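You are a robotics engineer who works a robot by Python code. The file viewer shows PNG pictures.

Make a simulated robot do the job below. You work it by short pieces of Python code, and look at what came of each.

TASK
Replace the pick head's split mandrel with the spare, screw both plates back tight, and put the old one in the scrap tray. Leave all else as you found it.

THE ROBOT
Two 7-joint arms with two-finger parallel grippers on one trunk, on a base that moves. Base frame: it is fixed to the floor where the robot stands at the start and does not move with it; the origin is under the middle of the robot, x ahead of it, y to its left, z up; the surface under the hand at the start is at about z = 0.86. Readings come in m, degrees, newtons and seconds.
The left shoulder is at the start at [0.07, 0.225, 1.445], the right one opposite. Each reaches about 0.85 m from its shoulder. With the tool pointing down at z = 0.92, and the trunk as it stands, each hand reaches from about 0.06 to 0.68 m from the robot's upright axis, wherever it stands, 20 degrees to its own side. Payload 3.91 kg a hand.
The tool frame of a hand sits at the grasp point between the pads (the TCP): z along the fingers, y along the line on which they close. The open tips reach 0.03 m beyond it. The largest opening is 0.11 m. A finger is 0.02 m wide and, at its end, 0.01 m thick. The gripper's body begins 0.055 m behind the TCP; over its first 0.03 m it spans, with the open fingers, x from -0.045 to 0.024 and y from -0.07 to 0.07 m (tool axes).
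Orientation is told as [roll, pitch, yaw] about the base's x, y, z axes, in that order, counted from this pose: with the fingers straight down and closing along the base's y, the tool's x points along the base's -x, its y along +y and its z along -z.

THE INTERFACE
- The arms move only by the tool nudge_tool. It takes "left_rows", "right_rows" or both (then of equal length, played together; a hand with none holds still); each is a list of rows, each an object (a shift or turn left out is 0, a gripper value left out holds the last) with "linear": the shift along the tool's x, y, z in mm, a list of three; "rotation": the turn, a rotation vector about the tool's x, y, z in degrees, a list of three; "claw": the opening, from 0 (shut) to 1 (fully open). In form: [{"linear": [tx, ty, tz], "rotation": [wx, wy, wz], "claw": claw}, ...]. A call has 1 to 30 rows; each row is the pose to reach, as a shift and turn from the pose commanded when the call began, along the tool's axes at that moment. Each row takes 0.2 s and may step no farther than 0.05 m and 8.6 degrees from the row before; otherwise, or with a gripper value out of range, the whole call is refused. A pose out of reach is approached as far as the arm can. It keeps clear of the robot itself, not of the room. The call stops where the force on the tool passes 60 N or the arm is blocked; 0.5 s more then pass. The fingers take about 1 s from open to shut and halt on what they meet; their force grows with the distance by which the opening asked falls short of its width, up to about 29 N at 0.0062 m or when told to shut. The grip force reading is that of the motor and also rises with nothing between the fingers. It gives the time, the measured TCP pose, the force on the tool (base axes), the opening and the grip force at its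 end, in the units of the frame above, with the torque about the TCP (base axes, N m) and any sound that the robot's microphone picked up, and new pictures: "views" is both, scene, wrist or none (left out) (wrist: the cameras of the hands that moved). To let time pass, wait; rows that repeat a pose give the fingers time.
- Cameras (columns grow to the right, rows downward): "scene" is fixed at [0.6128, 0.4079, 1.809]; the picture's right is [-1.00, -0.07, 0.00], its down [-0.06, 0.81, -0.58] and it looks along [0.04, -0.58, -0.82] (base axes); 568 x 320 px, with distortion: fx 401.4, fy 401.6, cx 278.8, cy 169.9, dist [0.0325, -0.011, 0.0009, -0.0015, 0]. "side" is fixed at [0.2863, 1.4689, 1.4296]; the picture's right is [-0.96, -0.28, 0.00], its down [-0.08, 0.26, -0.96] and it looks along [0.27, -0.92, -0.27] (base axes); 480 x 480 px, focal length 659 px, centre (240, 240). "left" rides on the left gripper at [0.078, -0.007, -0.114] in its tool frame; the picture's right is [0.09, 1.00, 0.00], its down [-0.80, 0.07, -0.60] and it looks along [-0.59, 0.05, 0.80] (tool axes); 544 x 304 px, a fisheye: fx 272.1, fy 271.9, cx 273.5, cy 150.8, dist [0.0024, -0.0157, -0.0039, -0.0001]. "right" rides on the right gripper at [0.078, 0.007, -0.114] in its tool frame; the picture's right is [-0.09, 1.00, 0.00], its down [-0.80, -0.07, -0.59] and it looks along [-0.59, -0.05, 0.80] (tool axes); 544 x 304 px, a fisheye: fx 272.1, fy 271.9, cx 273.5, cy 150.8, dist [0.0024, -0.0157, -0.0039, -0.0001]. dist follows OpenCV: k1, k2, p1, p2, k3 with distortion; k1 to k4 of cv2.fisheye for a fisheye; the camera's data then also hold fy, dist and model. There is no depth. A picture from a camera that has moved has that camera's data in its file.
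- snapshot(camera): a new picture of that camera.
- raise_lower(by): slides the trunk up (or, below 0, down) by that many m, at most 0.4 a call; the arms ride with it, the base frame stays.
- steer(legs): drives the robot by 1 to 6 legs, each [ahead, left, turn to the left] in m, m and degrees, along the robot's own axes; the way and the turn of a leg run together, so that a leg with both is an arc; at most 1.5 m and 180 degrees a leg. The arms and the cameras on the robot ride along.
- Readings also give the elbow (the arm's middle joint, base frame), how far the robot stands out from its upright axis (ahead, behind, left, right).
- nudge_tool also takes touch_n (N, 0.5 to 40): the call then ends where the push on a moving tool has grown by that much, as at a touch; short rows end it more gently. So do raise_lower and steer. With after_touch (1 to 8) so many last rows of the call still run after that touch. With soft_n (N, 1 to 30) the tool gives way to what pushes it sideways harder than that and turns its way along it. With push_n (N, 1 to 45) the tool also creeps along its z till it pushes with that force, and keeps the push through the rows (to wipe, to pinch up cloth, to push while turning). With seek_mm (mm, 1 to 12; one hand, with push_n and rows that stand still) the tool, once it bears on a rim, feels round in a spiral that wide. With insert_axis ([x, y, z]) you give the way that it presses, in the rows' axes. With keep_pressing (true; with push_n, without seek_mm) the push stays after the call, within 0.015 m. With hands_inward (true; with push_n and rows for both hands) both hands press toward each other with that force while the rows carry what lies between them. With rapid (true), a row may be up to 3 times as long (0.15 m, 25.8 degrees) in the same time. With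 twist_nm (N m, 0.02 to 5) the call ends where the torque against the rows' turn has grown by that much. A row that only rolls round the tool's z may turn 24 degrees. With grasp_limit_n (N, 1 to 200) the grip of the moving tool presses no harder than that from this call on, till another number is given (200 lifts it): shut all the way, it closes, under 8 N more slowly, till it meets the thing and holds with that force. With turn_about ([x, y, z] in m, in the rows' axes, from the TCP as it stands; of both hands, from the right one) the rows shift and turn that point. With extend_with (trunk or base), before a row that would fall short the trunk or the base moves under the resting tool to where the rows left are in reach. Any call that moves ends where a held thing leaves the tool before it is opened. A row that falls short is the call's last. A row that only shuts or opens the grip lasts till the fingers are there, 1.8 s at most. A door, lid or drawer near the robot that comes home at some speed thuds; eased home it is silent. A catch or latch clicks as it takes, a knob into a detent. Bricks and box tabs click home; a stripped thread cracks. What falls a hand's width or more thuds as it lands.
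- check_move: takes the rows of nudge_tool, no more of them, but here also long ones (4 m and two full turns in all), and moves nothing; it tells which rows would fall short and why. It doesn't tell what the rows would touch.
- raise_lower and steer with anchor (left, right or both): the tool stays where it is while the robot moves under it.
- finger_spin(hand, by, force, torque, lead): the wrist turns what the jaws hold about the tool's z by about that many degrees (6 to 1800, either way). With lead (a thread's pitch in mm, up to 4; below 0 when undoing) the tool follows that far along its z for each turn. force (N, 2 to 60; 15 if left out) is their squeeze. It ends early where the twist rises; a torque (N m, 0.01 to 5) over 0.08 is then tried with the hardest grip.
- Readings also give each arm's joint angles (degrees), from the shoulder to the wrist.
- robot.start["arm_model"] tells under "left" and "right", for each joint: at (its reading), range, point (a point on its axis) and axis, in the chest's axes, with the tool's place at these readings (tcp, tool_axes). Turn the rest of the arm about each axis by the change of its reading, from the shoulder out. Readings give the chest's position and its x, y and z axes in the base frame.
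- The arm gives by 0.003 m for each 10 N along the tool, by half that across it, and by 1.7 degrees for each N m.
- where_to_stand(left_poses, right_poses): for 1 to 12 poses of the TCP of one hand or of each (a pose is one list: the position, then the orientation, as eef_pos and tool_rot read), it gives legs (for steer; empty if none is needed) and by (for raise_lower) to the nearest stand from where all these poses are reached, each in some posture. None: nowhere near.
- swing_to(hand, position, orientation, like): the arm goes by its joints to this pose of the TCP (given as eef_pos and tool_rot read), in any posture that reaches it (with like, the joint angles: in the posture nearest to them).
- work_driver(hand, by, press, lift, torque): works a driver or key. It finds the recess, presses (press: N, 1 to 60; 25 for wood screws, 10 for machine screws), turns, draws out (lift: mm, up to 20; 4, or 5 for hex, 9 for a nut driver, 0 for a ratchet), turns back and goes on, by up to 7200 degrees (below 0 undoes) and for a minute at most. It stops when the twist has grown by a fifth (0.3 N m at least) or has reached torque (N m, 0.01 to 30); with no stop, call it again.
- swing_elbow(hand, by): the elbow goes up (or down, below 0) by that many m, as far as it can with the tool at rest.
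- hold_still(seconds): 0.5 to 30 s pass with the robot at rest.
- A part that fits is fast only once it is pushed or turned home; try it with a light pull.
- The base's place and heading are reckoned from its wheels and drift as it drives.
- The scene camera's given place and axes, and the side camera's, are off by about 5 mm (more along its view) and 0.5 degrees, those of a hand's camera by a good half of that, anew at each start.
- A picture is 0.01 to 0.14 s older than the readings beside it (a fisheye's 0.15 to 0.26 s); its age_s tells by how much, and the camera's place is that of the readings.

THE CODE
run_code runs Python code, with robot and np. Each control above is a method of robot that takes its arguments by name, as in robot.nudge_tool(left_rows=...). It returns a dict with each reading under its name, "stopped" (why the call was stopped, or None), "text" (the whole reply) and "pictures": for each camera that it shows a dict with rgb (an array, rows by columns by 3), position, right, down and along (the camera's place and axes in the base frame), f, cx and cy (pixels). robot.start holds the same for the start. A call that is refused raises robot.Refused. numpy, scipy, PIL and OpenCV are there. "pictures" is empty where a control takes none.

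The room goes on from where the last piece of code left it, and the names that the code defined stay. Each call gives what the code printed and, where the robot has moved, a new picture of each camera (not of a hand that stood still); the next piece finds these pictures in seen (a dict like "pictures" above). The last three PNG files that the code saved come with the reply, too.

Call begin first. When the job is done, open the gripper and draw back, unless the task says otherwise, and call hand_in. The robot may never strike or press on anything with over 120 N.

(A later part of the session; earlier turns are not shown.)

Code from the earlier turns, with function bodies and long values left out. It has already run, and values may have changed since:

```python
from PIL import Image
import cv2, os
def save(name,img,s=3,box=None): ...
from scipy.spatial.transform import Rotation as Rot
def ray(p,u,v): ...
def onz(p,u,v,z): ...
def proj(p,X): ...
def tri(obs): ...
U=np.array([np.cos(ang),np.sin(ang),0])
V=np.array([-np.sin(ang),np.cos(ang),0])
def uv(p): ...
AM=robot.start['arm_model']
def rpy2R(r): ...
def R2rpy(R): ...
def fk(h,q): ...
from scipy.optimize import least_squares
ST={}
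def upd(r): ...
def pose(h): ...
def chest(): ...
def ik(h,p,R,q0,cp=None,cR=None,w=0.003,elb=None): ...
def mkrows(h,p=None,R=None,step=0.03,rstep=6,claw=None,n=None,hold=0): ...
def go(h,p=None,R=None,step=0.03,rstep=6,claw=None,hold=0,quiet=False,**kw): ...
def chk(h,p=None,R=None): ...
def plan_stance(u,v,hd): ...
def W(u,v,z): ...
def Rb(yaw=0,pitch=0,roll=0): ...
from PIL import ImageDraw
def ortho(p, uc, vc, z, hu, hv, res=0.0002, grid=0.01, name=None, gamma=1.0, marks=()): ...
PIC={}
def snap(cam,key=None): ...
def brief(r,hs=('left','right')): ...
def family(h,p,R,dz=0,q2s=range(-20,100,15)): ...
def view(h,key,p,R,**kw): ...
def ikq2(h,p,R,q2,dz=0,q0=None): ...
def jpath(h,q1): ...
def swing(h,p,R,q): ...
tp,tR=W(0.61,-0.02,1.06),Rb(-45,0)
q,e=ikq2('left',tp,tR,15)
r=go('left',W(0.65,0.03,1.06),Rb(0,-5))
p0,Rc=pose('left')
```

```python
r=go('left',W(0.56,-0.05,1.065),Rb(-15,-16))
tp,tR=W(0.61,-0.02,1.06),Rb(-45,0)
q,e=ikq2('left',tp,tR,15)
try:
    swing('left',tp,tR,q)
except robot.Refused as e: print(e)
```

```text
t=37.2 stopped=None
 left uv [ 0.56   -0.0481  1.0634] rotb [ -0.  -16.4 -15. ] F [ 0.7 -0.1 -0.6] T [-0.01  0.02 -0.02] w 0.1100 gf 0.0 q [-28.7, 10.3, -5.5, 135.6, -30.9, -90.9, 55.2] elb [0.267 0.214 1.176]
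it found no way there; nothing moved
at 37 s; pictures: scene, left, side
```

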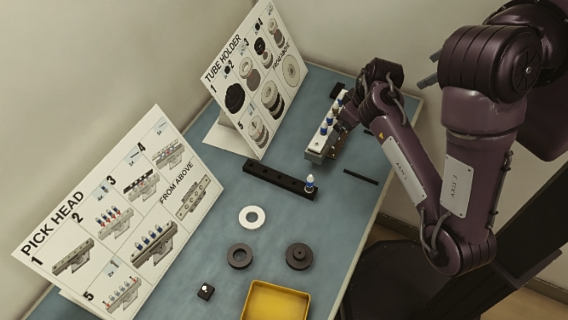

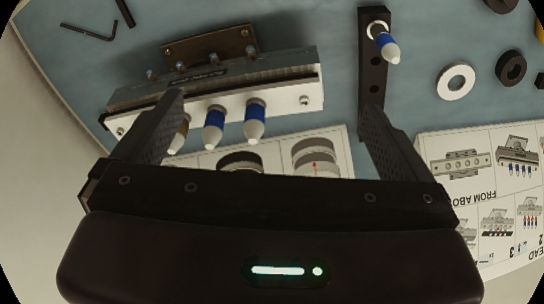

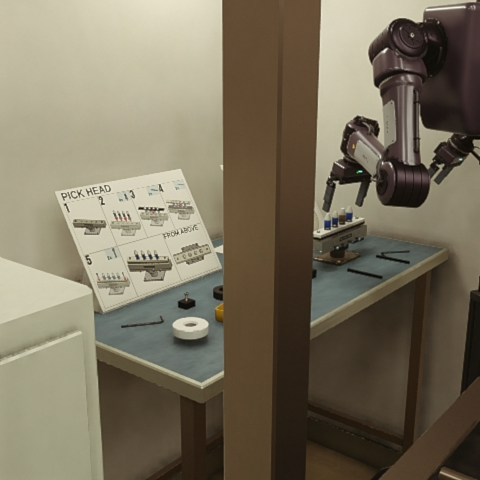

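```python
def ikq5(h,p,R,q5,dz=0,q0=None):
    cp,cR=chest(); cp=cp+[0,0,dz]
    pc=cR.T@(p-cp);Rc=cR.T@R; rg=np.array(AM[h]['range'])
    def f(x):
        t,Rm,pts,_=fk(h,np.r_[x[:4],q5,x[4:]])
        return np.r_[(t-pc)*10,Rot.from_matrix(Rm@Rc.T).as_rotvec()*3]
    idx=[0,1,2,3,5,6]
    x0=[10,10,-20,100,-90,20] if q0 is None else np.clip(np.array(q0)[idx],rg[idx,0]+1,rg[idx,1]-1)
    s=least_squares(f,x0,bounds=(rg[idx,0],rg[idx,1]))
    q=np.r_[s.x[:4],q5,s.x[4:]]
    return q,np.linalg.norm(s.fun),uv(cR@fk(h,q)[2][3]+cp)
p0,Rc=pose('left')
for q5 in [-40,-30,-20,-10,0,10,20,30]:
    q,e,el=ikq5('left',p0,Rc,q5,q0=ST['left_joint angles']);print(np.round(q),round(e,4),np.round(el,3))
tp,tR=W(0.60,-0.03,1.06),Rb(-45,0)@np.eye(3)
for pit,z in [(0,1.05),(-10,1.06),(-20,1.06)]:
    tp,tR=W(0.60,-0.03,z),Rb(-45,pit)
    q,e,el=ikq5('left',tp,tR,12);print(np.round(q),e,el)
    try:
        swing('left',tp,tR,q);break
    except robot.Refused as e: print(e)
```

```text
[-27.   7.  -3. 134. -40. -92.  60.] 0.0 [0.265 0.201 1.168]
[-28.  11.  -6. 135. -30. -91.  55.] 0.0 [0.273 0.218 1.172]
[-28.  14. -10. 135. -20. -91.  50.] 0.0 [0.282 0.233 1.176]
[-27.  18. -13. 135. -10. -91.  45.] 0.0 [0.293 0.246 1.179]
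[-27.  21. -16. 135.   0. -91.  39.] 0.0 [0.305 0.257 1.182]
[-25.  24. -20. 135.  10. -91.  34.] 0.0 [0.319 0.266 1.185]
[-23.  27. -24. 135.  20. -91.  29.] 0.0 [0.335 0.273 1.188]
[-21.  30. -29. 135.  30. -91.  24.] 0.0 [0.353 0.277 1.19 ]
[ -15.    6.   -6.  123.   12. -108.  -20.] 5.5879882063510296e-11 [0.3133 0.1667 1.1497]
it found no way there; nothing moved
[-22.   1.  -3. 129.  12. -98. -25.] 1.5164205795504906e-13 [0.2717 0.1605 1.1572]
it found no way there; nothing moved
[-28. -11.   2. 133.  12. -86. -37.] 4.1040397057774764e-11 [0.217  0.1226 1.1747]
it found no way there; nothing moved
at 37 s; pictures: scene, side
```

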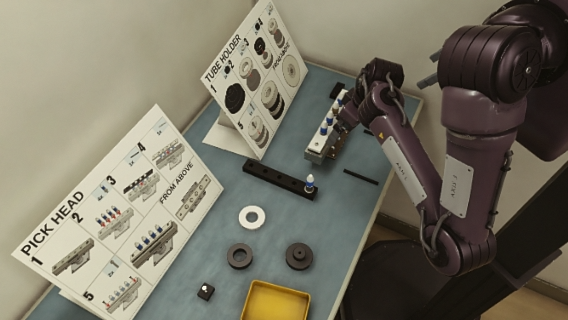

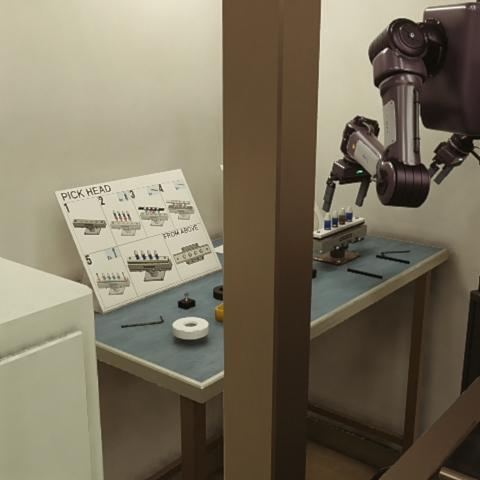

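```python
r=upd(robot.swing_elbow(hand='left',by=0.02)); brief(r,['left'])
```

```text
t=38.7 stopped=None
 left uv [ 0.5595 -0.0484  1.0641] rotb [ -0.1 -16.1 -15.1] F [-1.1 -0.4  0.5] T [ 0.    0.   -0.03] w 0.1100 gf 0.0 q [-25.4, 26.4, -22.6, 135.9, 17.8, -90.5, 29.3] elb [0.325 0.272 1.192]
at 39 s; pictures: scene, side
```

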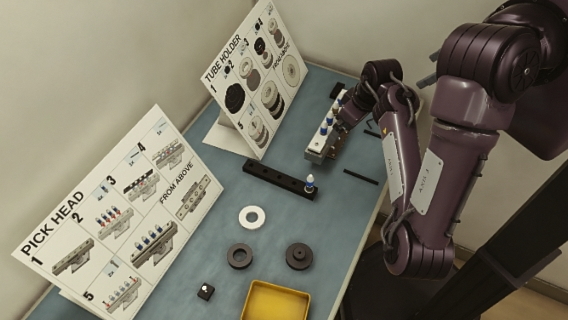

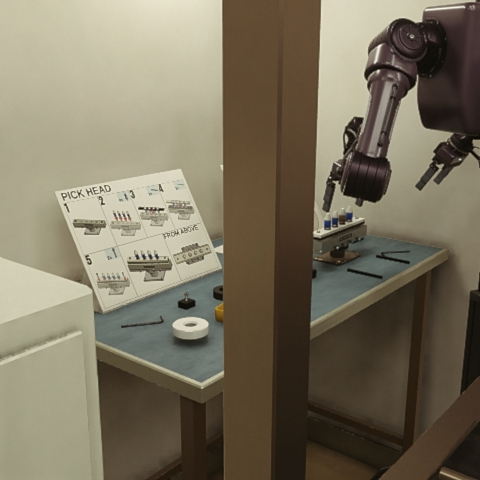

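```python
r=go('left',W(0.61,-0.03,1.06),Rb(-20,0))
p=view('left','L5',W(0.62,-0.02,1.06),Rb(-75,0))
save('a.png',p['rgb'][::-1,::-1],3,(0,110,544,304))
p=view('left','L6',W(0.63,-0.20,1.06),Rb(-60,0))
save('b.png',p['rgb'][::-1,::-1],3,(0,110,544,304))
```

```text
t=39.6 stopped=None
 left uv [ 0.5775 -0.0431  1.0641] rotb [ -0.   -9.8 -16.9] F [-0.1  0.4  0.3] T [-0.04 -0.05  0.02] w 0.1100 gf 0.1 q [-22.6, 14.7, -14.4, 132.1, 16.9, -98.3, 15.0] elb [0.303 0.218 1.167]
  >> left hand out of reach, approached as far as the arm can: row 2 (row 2: the arm would meet the robot's body; short by 0.016 m and 5.0 degrees)
t=41.0 stopped=None
 left uv [ 0.582 -0.042  1.064] rotb [  0.6  -8.9 -22.8] F [-0.2 -0.6  0.2] T [-0.01 -0.01 -0.02] w 0.1100 gf 0.0 q [-23.9, -0.1, -1.4, 131.5, -15.5, -99.1, 22.4] elb [0.263 0.159 1.163]
  >> left hand out of reach, approached as far as the arm can: row 2 (row 2: the arm would meet the robot's body; short by 0.005 m and 6.0 degrees)
t=41.3 stopped=None
 left uv [ 0.5818 -0.0419  1.0641] rotb [  0.6  -9.  -22.8] F [ 0.2  0.4 -0.4] T [-0.01  0.04  0.01] w 0.1100 gf 0.0 q [-23.9, 0.0, -1.4, 131.5, -15.5, -99.0, 22.4] elb [0.263 0.159 1.163]
  >> left hand out of reach, approached as far as the arm can: row 1 (row 1: the arm would meet the robot's body; short by 0.024 m and 5.0 degrees)
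at 41 s; pictures: scene, left, side, a.png, b.png
```

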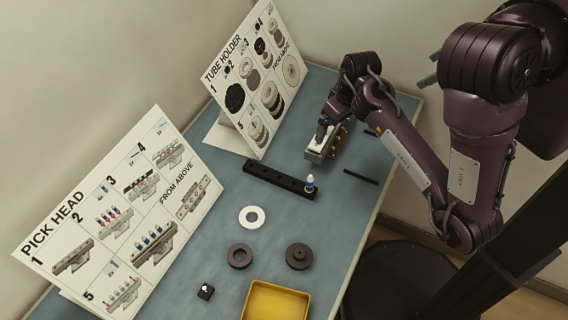

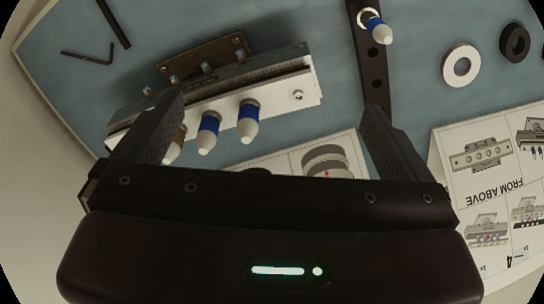

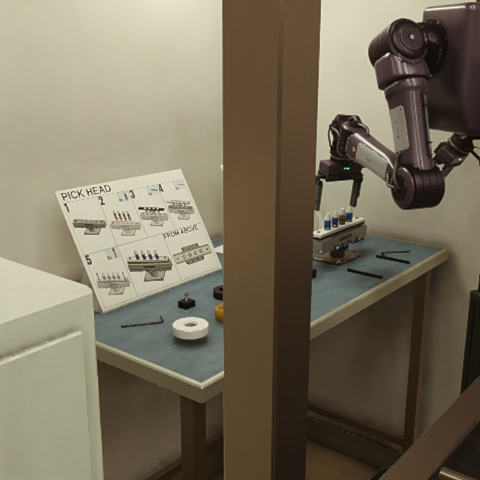

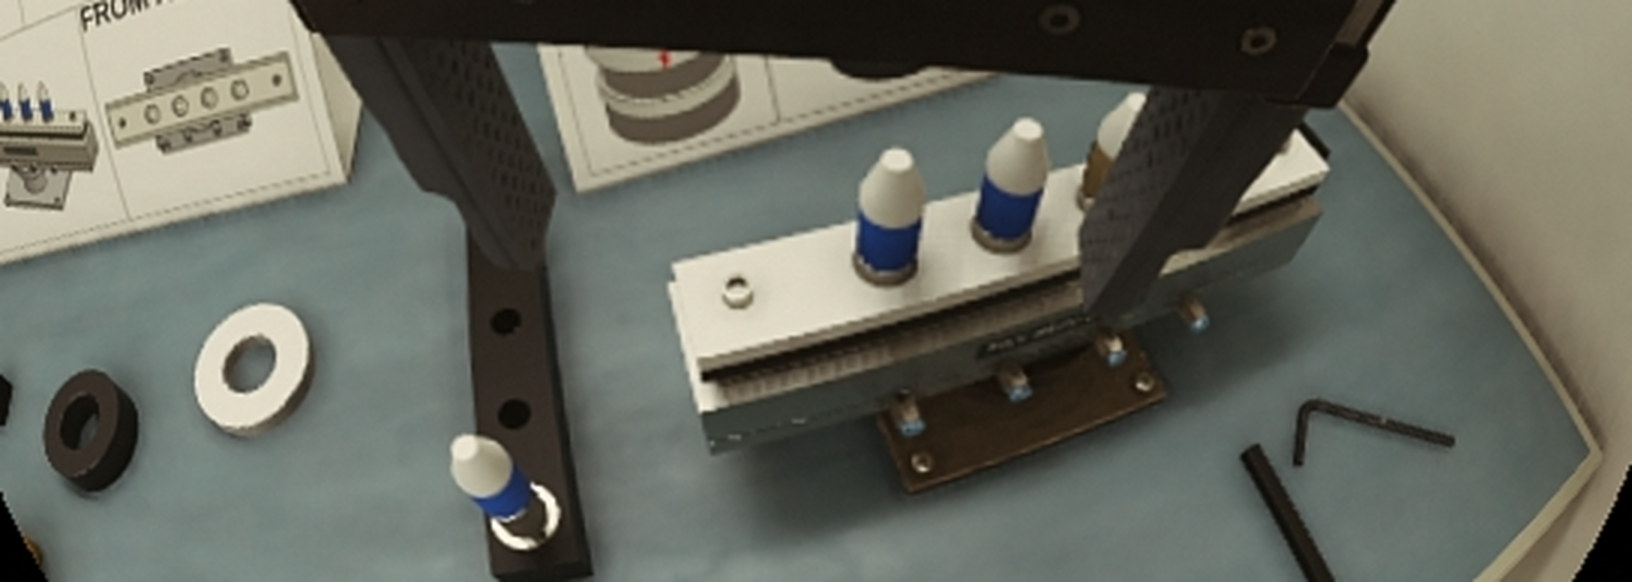

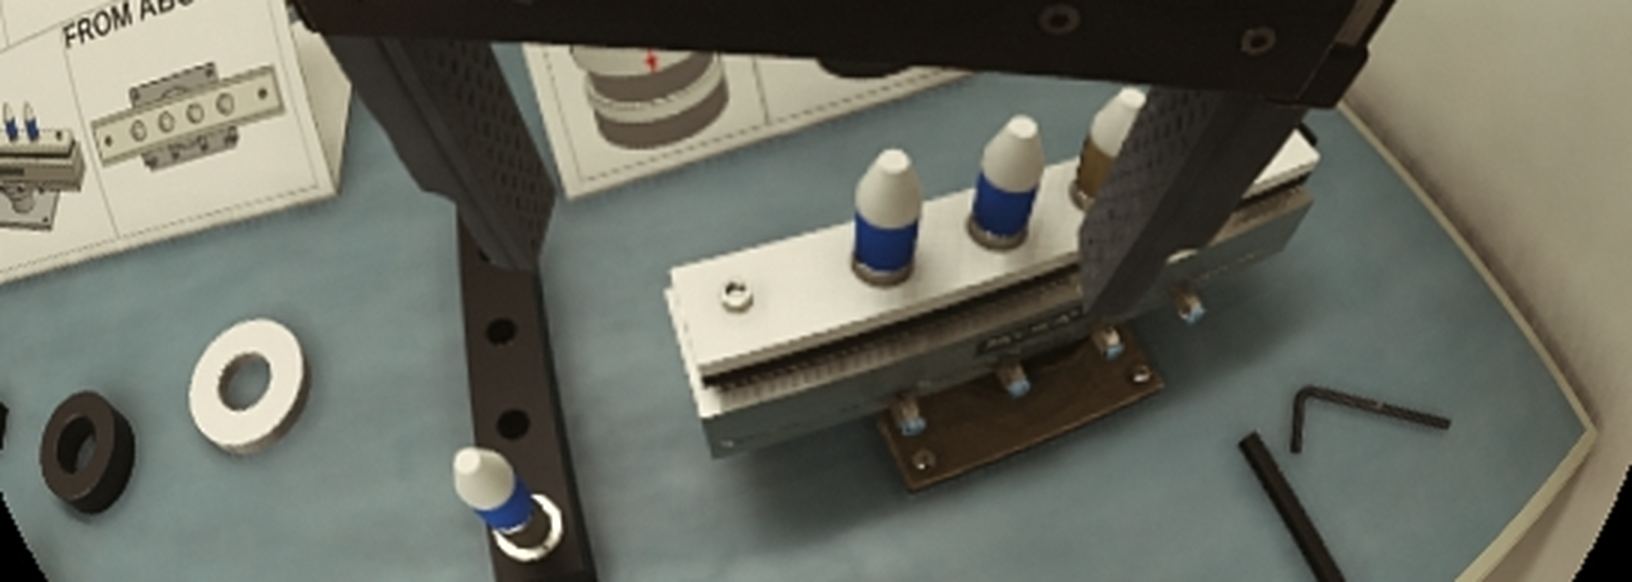

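```python
class Short(Exception): pass
def go(h,p=None,R=None,step=0.03,rstep=6,claw=None,hold=0,quiet=False,check=True,**kw):
    if check:
        t=robot.check_move(**{h+'_rows':mkrows(h,p,R,max(step,0.02),max(rstep,6))[:30]})['text']
        if 'every row is in reach' not in t: raise Short(t)
    while True:
        rows=mkrows(h,p,R,step,rstep,claw,hold=hold)
        last=len(rows)<=30
        r=upd(robot.nudge_tool(**{h+'_rows':rows[:30]},**kw))
        if last or r['stopped'] or 'out of reach' in r['text']: break
    if not quiet or r['stopped'] or 'out of reach' in r['text']: brief(r,[h])
    if 'out of reach' in r['text']: raise Short('fell short')
    return r
r=go('left',None,Rb(15,-9))
p=view('left','L7',W(0.61,-0.04,1.06),Rb(30,0))
save('a.png',p['rgb'][::-1,::-1],3,(0,110,544,304))
p=view('left','L8',W(0.62,-0.20,1.06),Rb(45,0))
save('b.png',p['rgb'][::-1,::-1],3,(0,110,544,304))
```

```text
t=43.2 stopped=None
 left uv [ 0.5799 -0.0399  1.0635] rotb [-0.1 -9.  15. ] F [0.1 0.3 0.4] T [ 0.02 -0.01  0.02] w 0.1100 gf 0.2 q [-21.1, 10.3, -9.5, 130.4, -6.0, -102.8, 62.6] elb [0.3   0.195 1.163]
t=44.3 stopped=None
 left uv [ 0.6096 -0.04    1.0589] rotb [ 0.   0.4 30.1] F [ 0.1  0.3 -0.4] T [-0.    0.03  0.  ] w 0.1100 gf 0.0 q [-13.4, 0.1, -1.3, 122.6, 0.5, -109.4, 59.7] elb [0.309 0.136 1.148]
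t=46.2 stopped=None
 left uv [ 0.6171 -0.1983  1.0611] rotb [ 0.1 -0.3 44.7] F [ 0.3 -0.6  0.7] T [ 0.01  0.02 -0.03] w 0.1100 gf 0.0 q [7.9, -0.5, -23.5, 101.9, 7.2, -109.6, 90.0] elb [0.4   0.073 1.154]
at 46 s; pictures: scene, left, side, a.png, b.png
```

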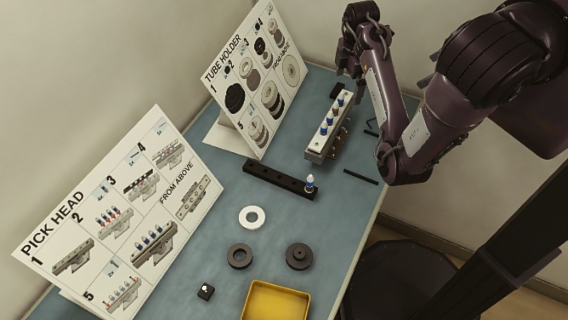

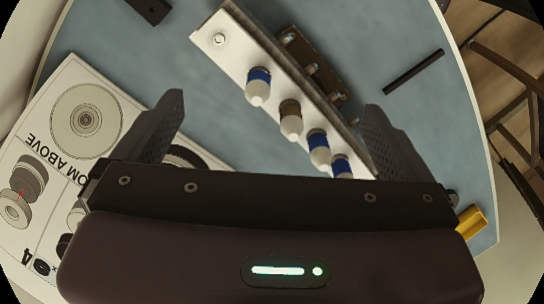

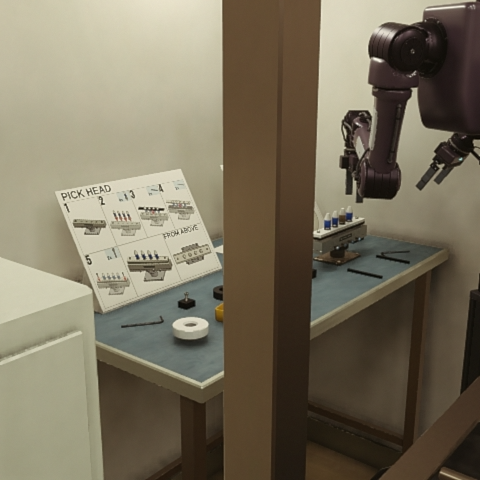

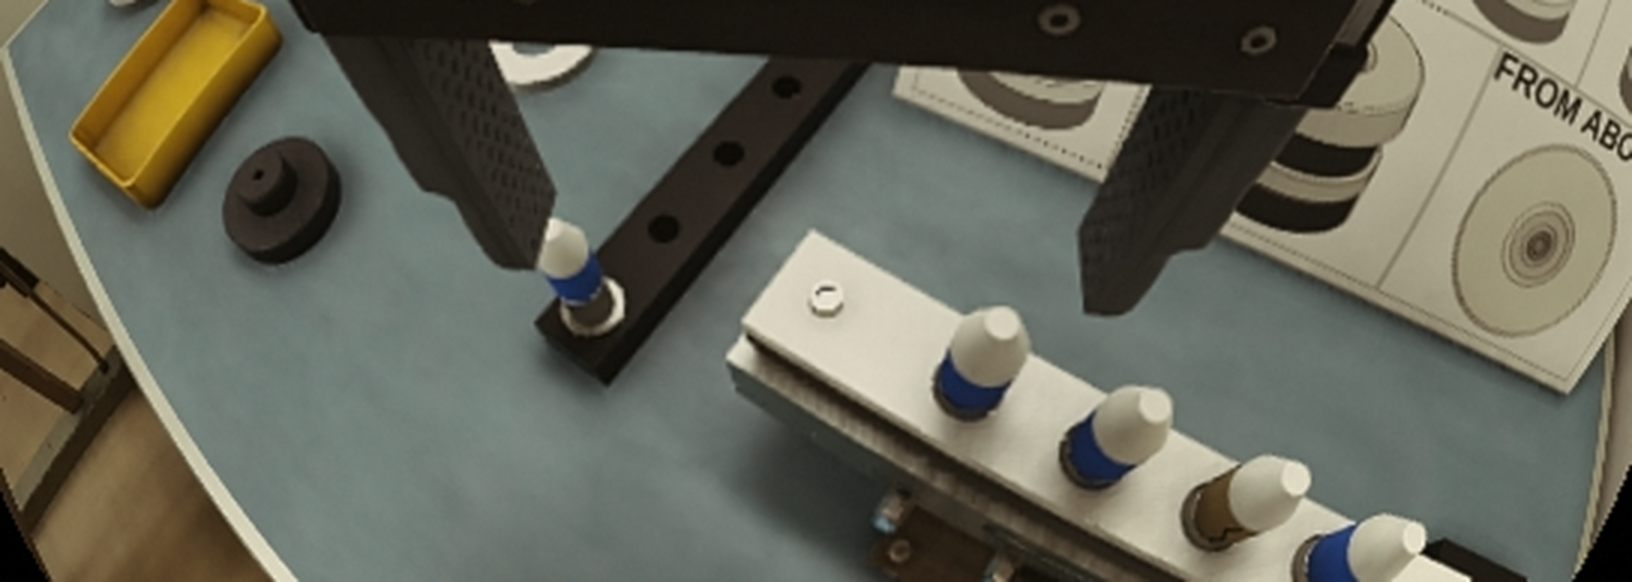

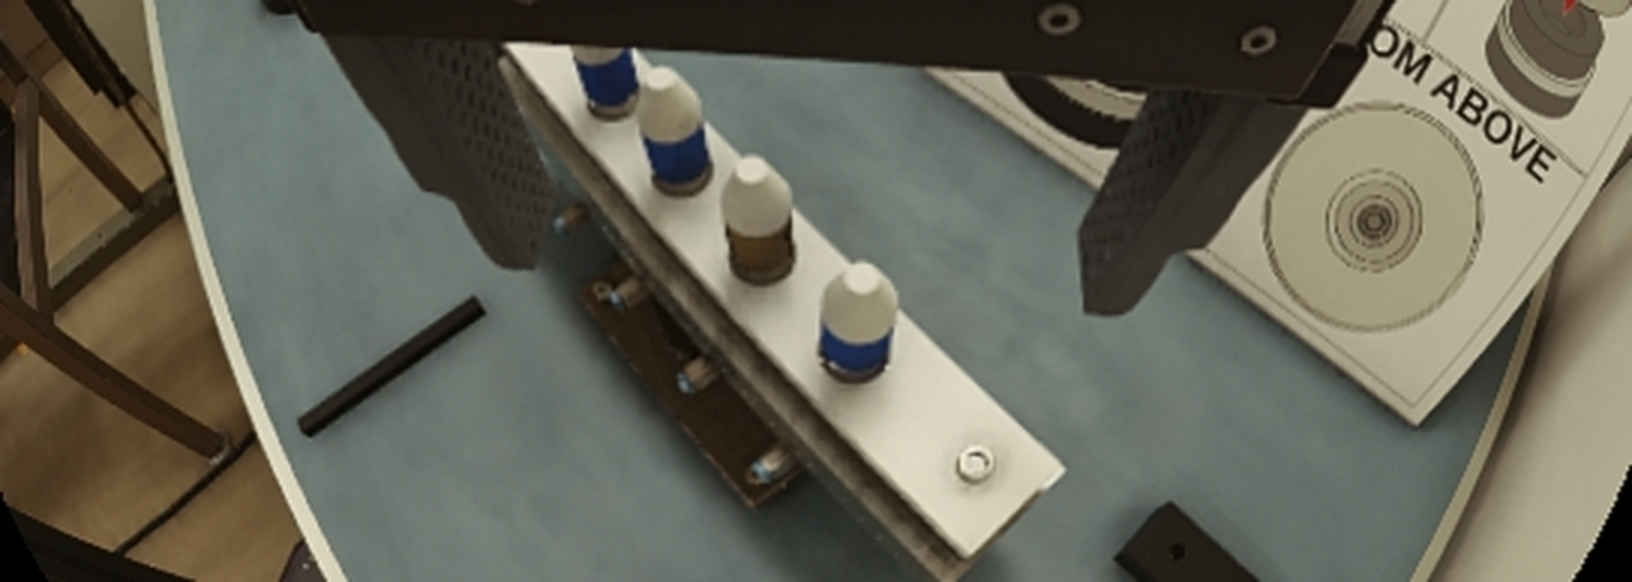

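```python
p=view('left','L9',W(0.625,-0.23,1.05),Rb(90,0))
save('a.png',p['rgb'][::-1,::-1],3,(0,110,544,304))
p=view('left','L10',W(0.625,-0.04,1.055),Rb(100,0))
save('b.png',p['rgb'][::-1,::-1],3,(0,110,544,304))
r=go('left',W(0.62,-0.2,1.06),Rb(45,0))
p=view('left','L11',W(0.64,-0.29,1.04),Rb(0,0))
save('c.png',p['rgb'][::-1,::-1],3,(0,110,544,304))
```

```text
t=48.3 stopped=None
 left uv [ 0.6276 -0.2318  1.0493] rotb [ 0.1 -0.3 89.9] F [ 1.1  0.2 -0.1] T [-0.    0.01 -0.02] w 0.1100 gf 0.0 q [15.2, -0.3, -31.2, 92.5, 25.9, -107.4, 124.2] elb [0.428 0.051 1.161]
t=50.3 stopped=None
 left uv [ 0.6239 -0.0408  1.0547] rotb [ -0.1   0.  100.1] F [0.6 0.1 0.6] T [-0.01 -0.    0.02] w 0.1100 gf 0.2 q [-8.9, 12.3, -12.2, 119.5, 29.8, -110.3, 114.9] elb [0.356 0.175 1.152]
t=52.9 stopped=None
 left uv [ 0.621  -0.1981  1.0599] rotb [-0.  -0.1 44.9] F [0.5 0.2 0. ] T [-0.03 -0.    0.02] w 0.1100 gf 0.1 q [8.8, 0.2, -24.7, 101.2, 11.3, -109.4, 87.4] elb [0.406 0.074 1.149]
t=56.4 stopped=None
 left uv [ 0.6402 -0.2913  1.0411] rotb [-0.6  0.   0.2] F [-0.   0.8 -0.5] T [-0.03 -0.   -0.02] w 0.1100 gf 0.0 q [22.6, -7.8, -31.6, 78.2, 27.8, -102.3, 33.8] elb [0.443 0.004 1.177]
at 56 s; pictures: scene, left, side, a.png, b.png, c.png
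```

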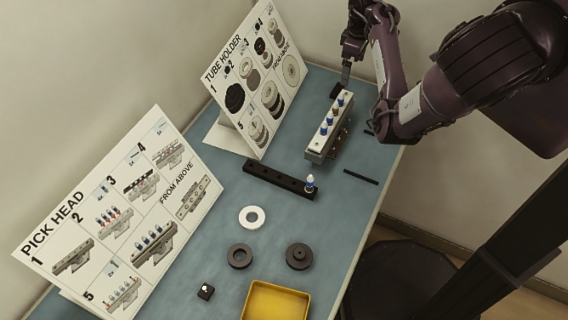

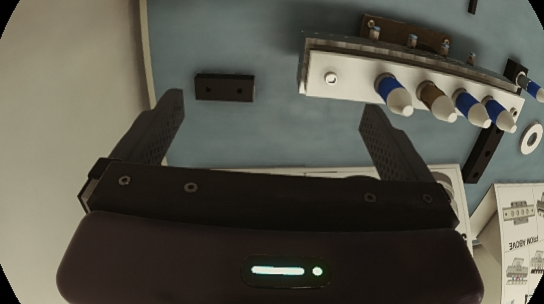

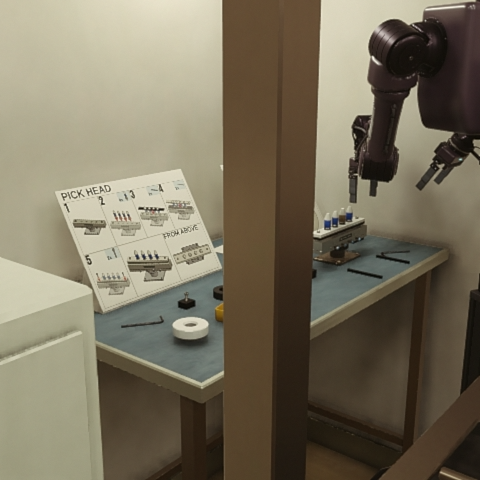

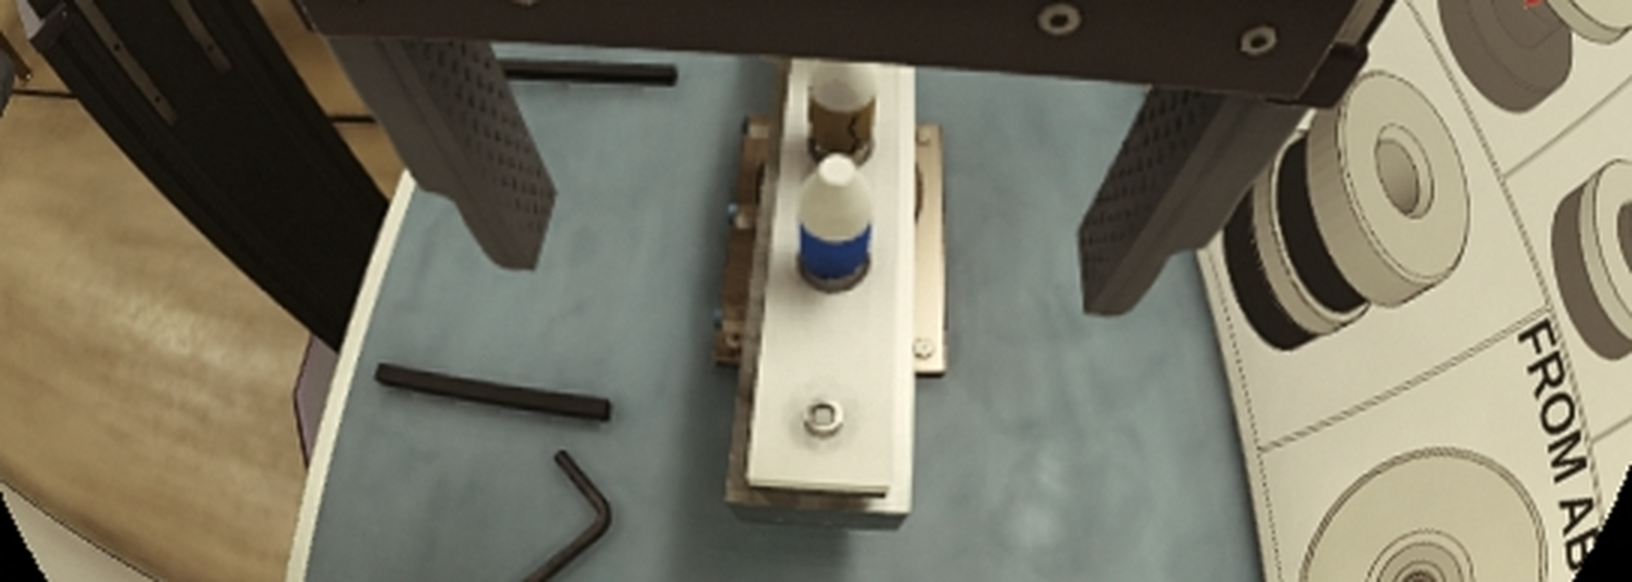

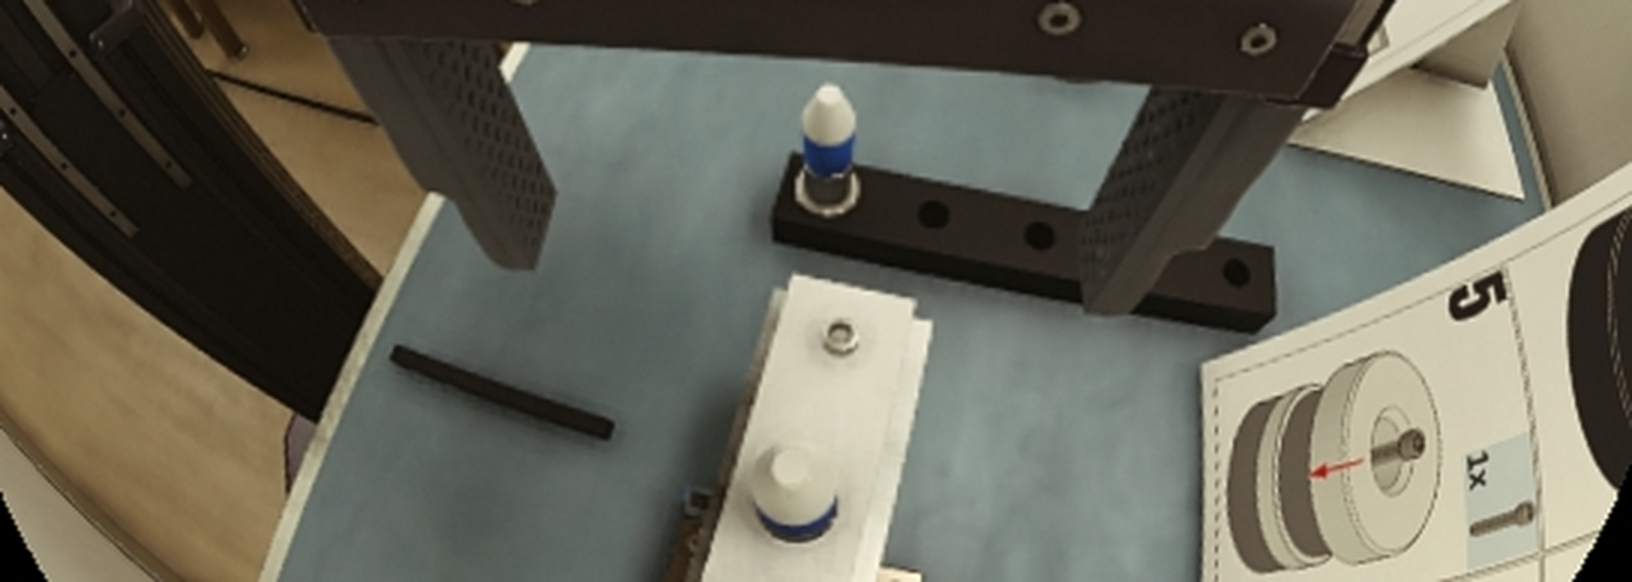

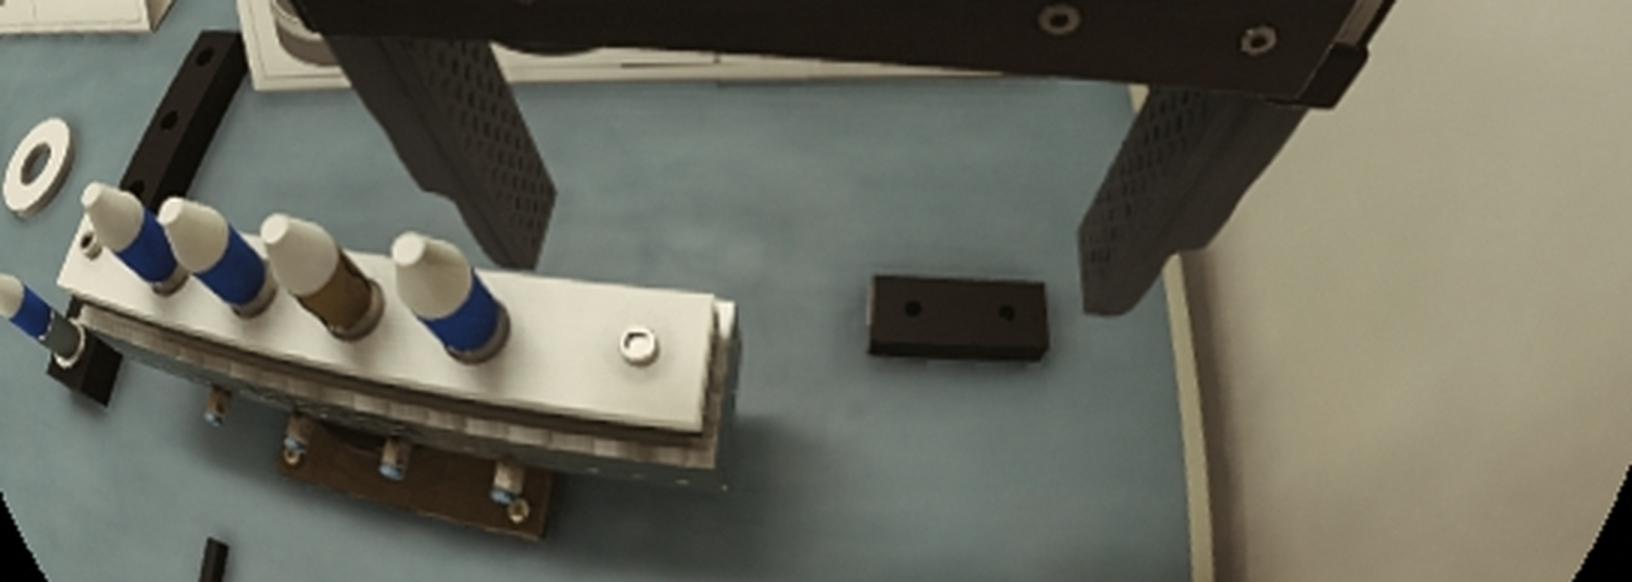

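```python
def F3(X,Y,s=3,x0=0,y0=110): return 543-(X/s-0.5+x0),303-(Y/s-0.5+y0)
OBS={
'L4':dict(m1=(929,108),m2=(1071,90),cFL=(691,198),cNL=(709,299),cNR=(1381,158),sp=(463,374),h2=(521,339),h5=(528,88),sA=(753,228),sB=(1335,123)),
'L7':dict(m1=(1000,324),m2=(1155,405),m3=(1293,478),m4=(1410,537),cFL=(812,230),cNL=(742,320),sp=(557,228),h2=(663,229),h3=(728,153),h4=(786,87),sA=(825,295)),
'L8':dict(m2=(657,78),m3=(749,169),m4=(861,283),cFR=(1066,469),cNR=(968,555),sB=(976,463),k1=(1177,551)),
'L9':dict(m4=(837,169),cNR=(749,484),cFR=(890,489),sB=(822,416)),
'L10':dict(m1=(787,463),cNL=(793,274),cFL=(916,298),sA=(840,332),sp=(827,93),h2=(933,214),h3=(1039,236),h5=(1236,272)),
'L11':dict(m1=(93,196),m2=(171,213),m3=(274,229),m4=(406,251),cNL=(58,284),cFR=(714,295),cNR=(701,430),sB=(639,342),k1=(912,308),k2=(1006,313),h5=(204,56),h4=(169,120)),
}
OBS={k:{n:F3(*xy) for n,xy in d.items()} for k,d in OBS.items()}
OBS['L1']={n:F3(*xy,3,0,0) for n,xy in dict(m1=(684,866),m2=(838,832),m3=(981,795),m4=(1103,752),cFL=(493,892),cFR=(1186,716),cNR=(1229,795),sB=(1177,763),k2=(1234,686),h5=(378,696),h4=(375,776),h3=(375,863)).items()}
OBS['L3']={n:F3(*xy,5,100,110) for n,xy in dict(cFL=(517,329),cNL=(513,388),sA=(622,319),sB=(1652,322),sp=(15,455),h2=(141,704),h3=(191,606),h4=(233,529),h5=(265,470)).items()}
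CAL={'left':np.zeros(6),'right':np.zeros(6)}
def corr(p,c=None):
    if 'hand' not in p: return p
    if c is None: c=CAL[p['hand']]
    R=p['R']; q=dict(p); dR=R@Rot.from_rotvec(c[3:]).as_matrix()@R.T
    q['position']=p['position']+R@c[:3]
    A=np.array([p['right'],p['down'],p['along']]).T
    Uu,_,Vt=np.linalg.svd(A);A=Uu@Vt
    A=dR@A; q['right'],q['down'],q['along']=A.T
    return q
def BA(OBS,hands=('left',),fixed={},verbose=True):
    names=sorted({n for d in OBS.values() for n in d}-set(fixed))
    X0=[]
    for n in names:
        ob=[(corr(PIC[k]),*d[n]) for k,d in OBS.items() if n in d]
        X0.append(tri(ob)[0])
    nh=len(hands)
    def res(x,det=False):
        cs={h:x[6*i:6*i+6] for i,h in enumerate(hands)}
        Xs=dict(zip(names,x[6*nh:].reshape(-1,3)));Xs.update(fixed); out=[];dd={}
        for k,d in OBS.items():
            p=corr(PIC[k],cs.get(PIC[k].get('hand')))
            e=proj(p,np.array([Xs[n] for n in d]))-np.array(list(d.values()))
            out.append(e.ravel());dd[k]=dict(zip(d,np.round(e,1).tolist()))
        if det: return dd
        for h in hands: out.append(cs[h][:3]/0.003*0.4);out.append(cs[h][3:]/np.radians(0.3)*0.4)
        return np.concatenate(out)
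    s=least_squares(res,np.r_[np.concatenate([CAL[h] for h in hands]),np.ravel(X0)],loss='soft_l1',f_scale=0.7,x_scale=0.001)
    for i,h in enumerate(hands): CAL[h]=s.x[6*i:6*i+6]; print(h,'mm',CAL[h][:3]*1000,'deg',np.degrees(CAL[h][3:]))
    print('rms',np.sqrt(np.mean(s.fun**2)))
    if verbose:
        for k,v in res(s.x,True).items(): print(k,v)
    Xs=dict(zip(names,s.x[6*nh:].reshape(-1,3)))
    for n in names: print(n,uv(Xs[n])*1000)
    return Xs
PT=BA(OBS)
for k in ['L4','L9','L11']:
    p=PIC[k];print(p['R'].T@(p['position']-p['tcp']),p['R'].T@p['along'],p['age_s'])
```

```text
left mm [-0.6196 -1.8387  1.4617] deg [-0.4565 -0.3178  0.247 ]
rms 1.012698639909679
L4 {'m1': [0.6, 0.7], 'm2': [0.6, 1.8], 'cFL': [1.0, 1.3], 'cNL': [2.7, 1.5], 'cNR': [0.8, -2.1], 'sp': [2.3, 2.1], 'h2': [1.0, 0.6], 'h5': [0.3, 0.1], 'sA': [1.0, 2.0], 'sB': [0.6, 0.2]}
L7 {'m1': [-0.5, -1.5], 'm2': [0.2, -2.3], 'm3': [-0.0, -1.7], 'm4': [0.1, -2.4], 'cFL': [0.1, -0.3], 'cNL': [0.3, -0.5], 'sp': [3.6, -0.1], 'h2': [0.3, 0.3], 'h3': [-0.2, 0.1], 'h4': [-0.1, 0.4], 'sA': [-0.1, -0.3]}
L8 {'m2': [-0.9, -1.0], 'm3': [-0.8, -0.4], 'm4': [-1.0, 0.4], 'cFR': [-0.0, 0.3], 'cNR': [-2.6, -2.2], 'sB': [-1.6, -0.6], 'k1': [-0.7, 0.2]}
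L9 {'m4': [0.2, 0.7], 'cNR': [0.1, 0.7], 'cFR': [-0.5, 0.5], 'sB': [-0.8, 1.3]}
L10 {'m1': [-0.2, 0.9], 'cNL': [0.2, 0.5], 'cFL': [0.7, -0.1], 'sA': [0.2, 0.8], 'sp': [0.4, -0.2], 'h2': [0.6, 0.0], 'h3': [0.0, 0.4], 'h5': [0.2, 0.3]}
L11 {'m1': [-0.2, -0.4], 'm2': [1.0, 0.3], 'm3': [1.3, -0.0], 'm4': [-0.4, -0.3], 'cNL': [-0.5, 0.1], 'cFR': [-0.4, -0.5], 'cNR': [0.3, 1.2], 'sB': [1.1, -0.4], 'k1': [0.2, -0.7], 'k2': [-0.0, 0.0], 'h5': [-0.4, -0.4], 'h4': [0.0, -0.5]}
L1 {'m1': [-0.2, 0.1], 'm2': [0.1, -0.0], 'm3': [1.3, 1.1], 'm4': [0.5, 0.2], 'cFL': [1.0, 0.4], 'cFR': [-0.5, -0.2], 'cNR': [-0.9, -0.2], 'sB': [-0.7, 0.2], 'k2': [-0.0, -0.0], 'h5': [0.6, 0.3], 'h4': [1.3, -0.0], 'h3': [1.0, -0.2]}
L3 {'cFL': [-2.7, -0.6], 'cNL': [-2.7, -0.3], 'sA': [-2.6, -0.7], 'sB': [-1.8, -1.0], 'sp': [-2.4, -0.5], 'h2': [-1.4, -0.5], 'h3': [-1.7, -0.4], 'h4': [-1.2, -0.2], 'h5': [-2.1, -0.1]}
cFL [647.1423 -15.38   956.6992]
cFR [ 650.5687 -265.4504  954.841 ]
cNL [611.4567 -15.893  956.7672]
cNR [ 614.7159 -266.3032  953.154 ]
h2 [647.7398  60.8846 879.8525]
h3 [693.5776  61.6342 879.8431]
h4 [737.5039  62.3288 881.057 ]
h5 [783.0502  62.2118 881.0191]
k1 [ 692.0811 -326.6235  864.1168]
k2 [ 690.2343 -362.6729  870.1964]
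m1 [ 629.1938  -79.975  1002.6519]
m2 [ 629.2026 -119.9196 1003.8682]
m3 [ 630.514  -159.3221 1002.9355]
m4 [ 631.6548 -200.1473 1000.5523]
sA [629.3392 -32.4213 962.9212]
sB [ 632.453  -248.0389  960.9311]
sp [602.4965  59.361  946.0071]
[ 0.0789 -0.0068 -0.1133] [-0.5902  0.0509  0.8057] 0.234
[ 0.0777 -0.0062 -0.1132] [-0.591   0.0518  0.805 ] 0.237
[ 0.0794 -0.006  -0.1136] [-0.5902  0.053   0.8055] 0.224
at 56 s; pictures: none, as the robot has not moved
```

```python
def shift(a,b,box):
    x0,y0,x1,y1=box
    A=cv2.cvtColor(a['rgb'],cv2.COLOR_RGB2GRAY).astype(np.float32)[y0:y1,x0:x1];B=cv2.cvtColor(b['rgb'],cv2.COLOR_RGB2GRAY).astype(np.float32)[y0:y1,x0:x1]
    M=np.eye(2,3,dtype=np.float32)
    cv2.findTransformECC(A,B,M,cv2.MOTION_TRANSLATION,(3,100,1e-6)); return M[:,2]
r0=robot.snapshot(camera='left'); print(r0['text'])
for i in range(3):
    r=upd(robot.hold_still(seconds=0.5)); p=snap('left'); print(r['left_eef_pos'],r['left_tool_rot'],r['chest position'],p['position'],p['along'],shift(PIC['L11'],p,(190,40,360,150)))
print(PIC['L11']['position'],PIC['L11']['along'])
r=go('left',W(0.64,-0.25,1.05),Rb(15,0)); p0=snap('left'); print(r['left_eef_pos'],p0['position'])
for i in range(4):
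    r=upd(robot.hold_still(seconds=0.5)); p=snap('left'); print(r['left_eef_pos'],r['left_tool_rot'],r['chest position'],p['position'],p['along'],shift(p0,p,(190,40,360,150)))
```

```text
taken
[0.4728, -0.5205, 1.041] [-0.6, 0.0, -23.1] [0.1482, -0.1254, 1.445] [ 0.3979 -0.4939  1.1547] [ 0.5603 -0.1903 -0.8061] [-1.1026 -0.6607]
[0.4728, -0.5205, 1.041] [-0.6, 0.0, -23.1] [0.1482, -0.1254, 1.445] [ 0.3979 -0.4939  1.1547] [ 0.5603 -0.1903 -0.8061] [-1.0584 -0.6429]
[0.4728, -0.5206, 1.0411] [-0.6, 0.0, -23.1] [0.1482, -0.1254, 1.445] [ 0.3979 -0.4939  1.1548] [ 0.5603 -0.1903 -0.8061] [-1.0247 -0.6615]
[ 0.3979 -0.4941  1.1548] [ 0.5604 -0.1906 -0.806 ]
t=59.1 stopped=None
 left uv [ 0.6388 -0.2491  1.0485] rotb [ 0.2 -0.3 15. ] F [-0.7  0.1 -0.1] T [-0.   -0.02 -0.01] w 0.1100 gf 0.0 q [20.0, -1.6, -33.9, 86.4, 34.4, -106.9, 43.2] elb [0.449 0.039 1.169]
[0.4882, -0.4815, 1.0485] [ 0.4091 -0.4782  1.1619]
[0.4883, -0.4819, 1.0488] [0.4, -0.2, -8.4] [0.1484, -0.1251, 1.445] [ 0.4091 -0.4786  1.1622] [ 0.5964 -0.0307 -0.8021] [0.3707 0.4231]
[0.4881, -0.4819, 1.0488] [0.4, -0.2, -8.4] [0.1484, -0.1251, 1.445] [ 0.409  -0.4786  1.1622] [ 0.5963 -0.0309 -0.8021] [0.6041 0.3876]
[0.4881, -0.4819, 1.0488] [0.4, -0.2, -8.4] [0.1484, -0.1251, 1.445] [ 0.409  -0.4786  1.1622] [ 0.5963 -0.0309 -0.8022] [0.5919 0.4548]
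[0.4881, -0.4819, 1.0488] [0.4, -0.2, -8.4] [0.1484, -0.1251, 1.445] [ 0.409  -0.4786  1.1622] [ 0.5963 -0.0309 -0.8022] [0.5746 0.4369]
at 61 s; pictures: scene, left, side
```

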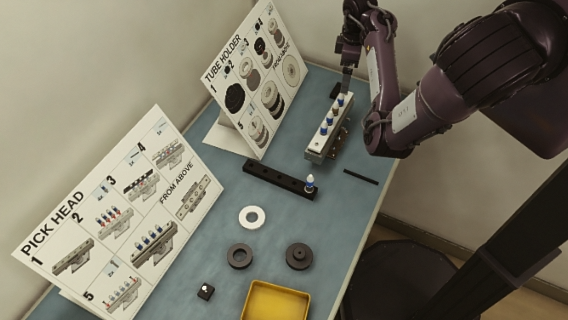

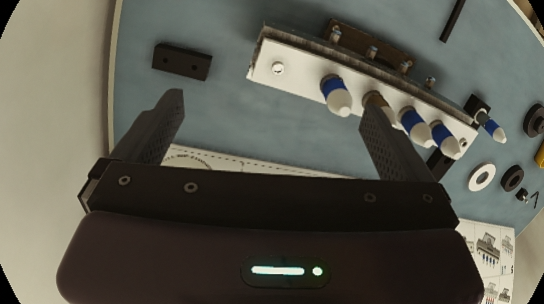

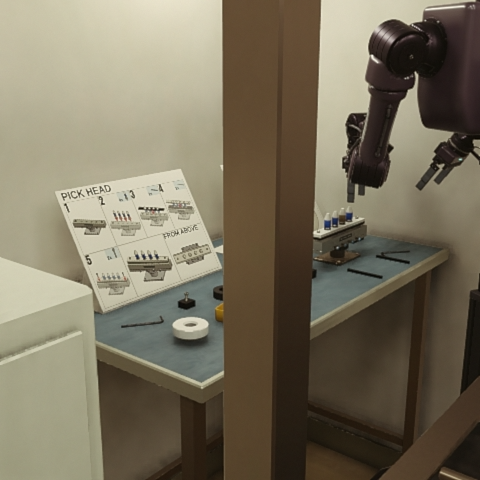

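```python
def settle(s=0.7): return upd(robot.hold_still(seconds=s))
def view(h,key,p,R,**kw):
    r=go(h,p,R,**kw); settle()
    return snap(h,key)
snap('left','C0')
view('left','C1',W(0.64,-0.29,1.04),Rb(5,0),quiet=True)
view('left','C2',W(0.62,-0.20,1.06),Rb(45,0),quiet=True)
view('left','C3',W(0.625,-0.23,1.05),Rb(90,0),quiet=True)
view('left','C4',W(0.625,-0.17,1.055),Rb(120,0),quiet=True)
view('left','C5',W(0.625,-0.04,1.055),Rb(100,0),quiet=True)
view('left','C6',W(0.61,-0.04,1.06),Rb(30,0),quiet=True)
view('left','C7',W(0.60,-0.12,1.06),Rb(5,0),quiet=True)
view('left','C8',W(0.59,-0.12,1.06),Rb(-5,-15))
for i in range(9):
    p=PIC['C%d'%i];print(p['R'].T@(p['position']-p['tcp']),p['R'].T@p['along'],p['R'].T@p['right'])
```

```text
t=79.9 stopped=None
 left uv [ 0.5906 -0.1171  1.0585] rotb [  0.2 -15.3  -5.1] F [ 0.6 -0.3 -0.6] T [0.   0.   0.02] w 0.1100 gf 0.1 q [-3.6, 23.9, -36.0, 122.5, 21.1, -98.8, 43.4] elb [0.407 0.208 1.167]
[ 0.0783 -0.0075 -0.1137] [-0.5916  0.0509  0.8046] [0.0873 0.9961 0.0011]
[ 0.0761 -0.0051 -0.1136] [-0.5894  0.0518  0.8061] [ 0.0863  0.9963 -0.001 ]
[ 0.077  -0.0053 -0.1128] [-0.592   0.0545  0.8041] [ 0.0882  0.9962 -0.0026]
[ 0.0772 -0.0067 -0.1136] [-0.5912  0.0524  0.8049] [0.0888 0.9961 0.0004]
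[ 0.0771 -0.0065 -0.1143] [-0.5924  0.0516  0.804 ] [0.0874 0.9961 0.0004]
[ 0.0774 -0.0059 -0.1149] [-0.5912  0.0521  0.8048] [ 0.0877  0.9962 -0.    ]
[ 0.0771 -0.0069 -0.113 ] [-0.5944  0.0504  0.8026] [0.0883 0.996  0.0027]
[ 0.0788 -0.0074 -0.1135] [-0.5917  0.0523  0.8044] [0.0882 0.9961 0.0001]
[ 0.0785 -0.0066 -0.114 ] [-0.5903  0.0507  0.8055] [0.0873 0.9962 0.0012]
at 81 s; pictures: scene, left, side
```

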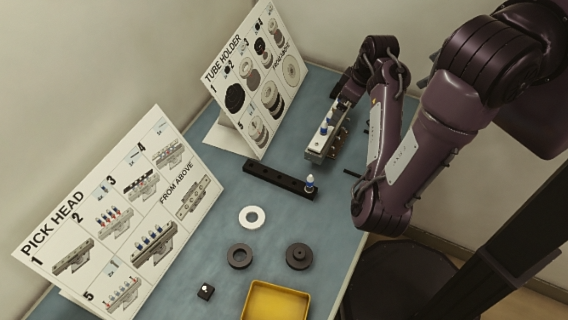

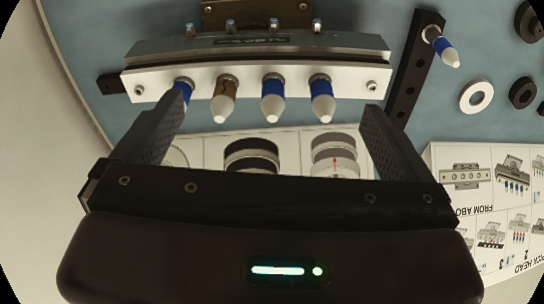

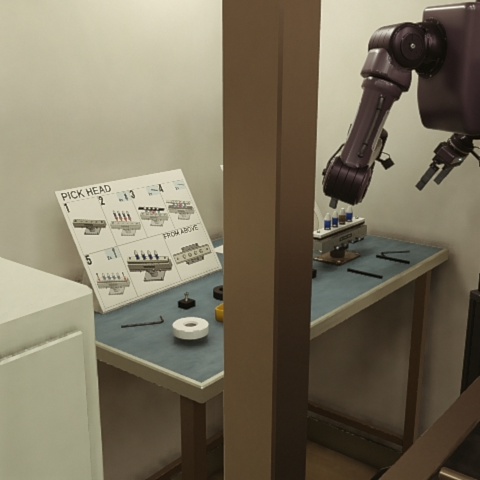

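```python
def patch(p,X,half=0.008,n=96,gamma=1.0):
    s=(np.arange(n)-(n-1)/2)*2*half/n
    a,b=np.meshgrid(-s,-s,indexing='ij')
    P3=X+a.reshape(-1,1)*U+b.reshape(-1,1)*V
    q=proj(p,P3).astype(np.float32).reshape(n,n,2)
    im=cv2.remap(p['rgb'],q[...,0],q[...,1],cv2.INTER_CUBIC)
    return (255*(im/255.)**gamma).astype(np.uint8)
def montage(keys,names,PT,half=0.008,n=112,name='a.png',cam=None):
    I=Image.new('RGB',(len(names)*(n+4)+30,len(keys)*(n+4)+14),(40,40,40));d=ImageDraw.Draw(I)
    for i,k in enumerate(keys):
        p=(cam or corr)(PIC[k]); d.text((0,14+i*(n+4)+n//2),k)
        for j,nm in enumerate(names):
            x0,y0=30+j*(n+4),14+i*(n+4)
            I.paste(Image.fromarray(patch(p,PT[nm],half,n,0.5 if nm[0] in 'hk' else 1.6)),(x0,y0))
            c=n/2
            for a,b in[((c-5,c),(c+5,c)),((c,c-5),(c,c+5))]: d.line([x0+a[0],y0+a[1],x0+b[0],y0+b[1]],fill=(255,0,0))
            if i==0:d.text((x0+n//2,0),nm)
    I.save(name)
CK=['C%d'%i for i in range(9)]
montage(CK,['sA','sB','m1','m2','m3','m4','cFL','cNL','cFR','cNR','h2','k1','k2'],PT)
```

```text
at 81 s; pictures: a.png
```

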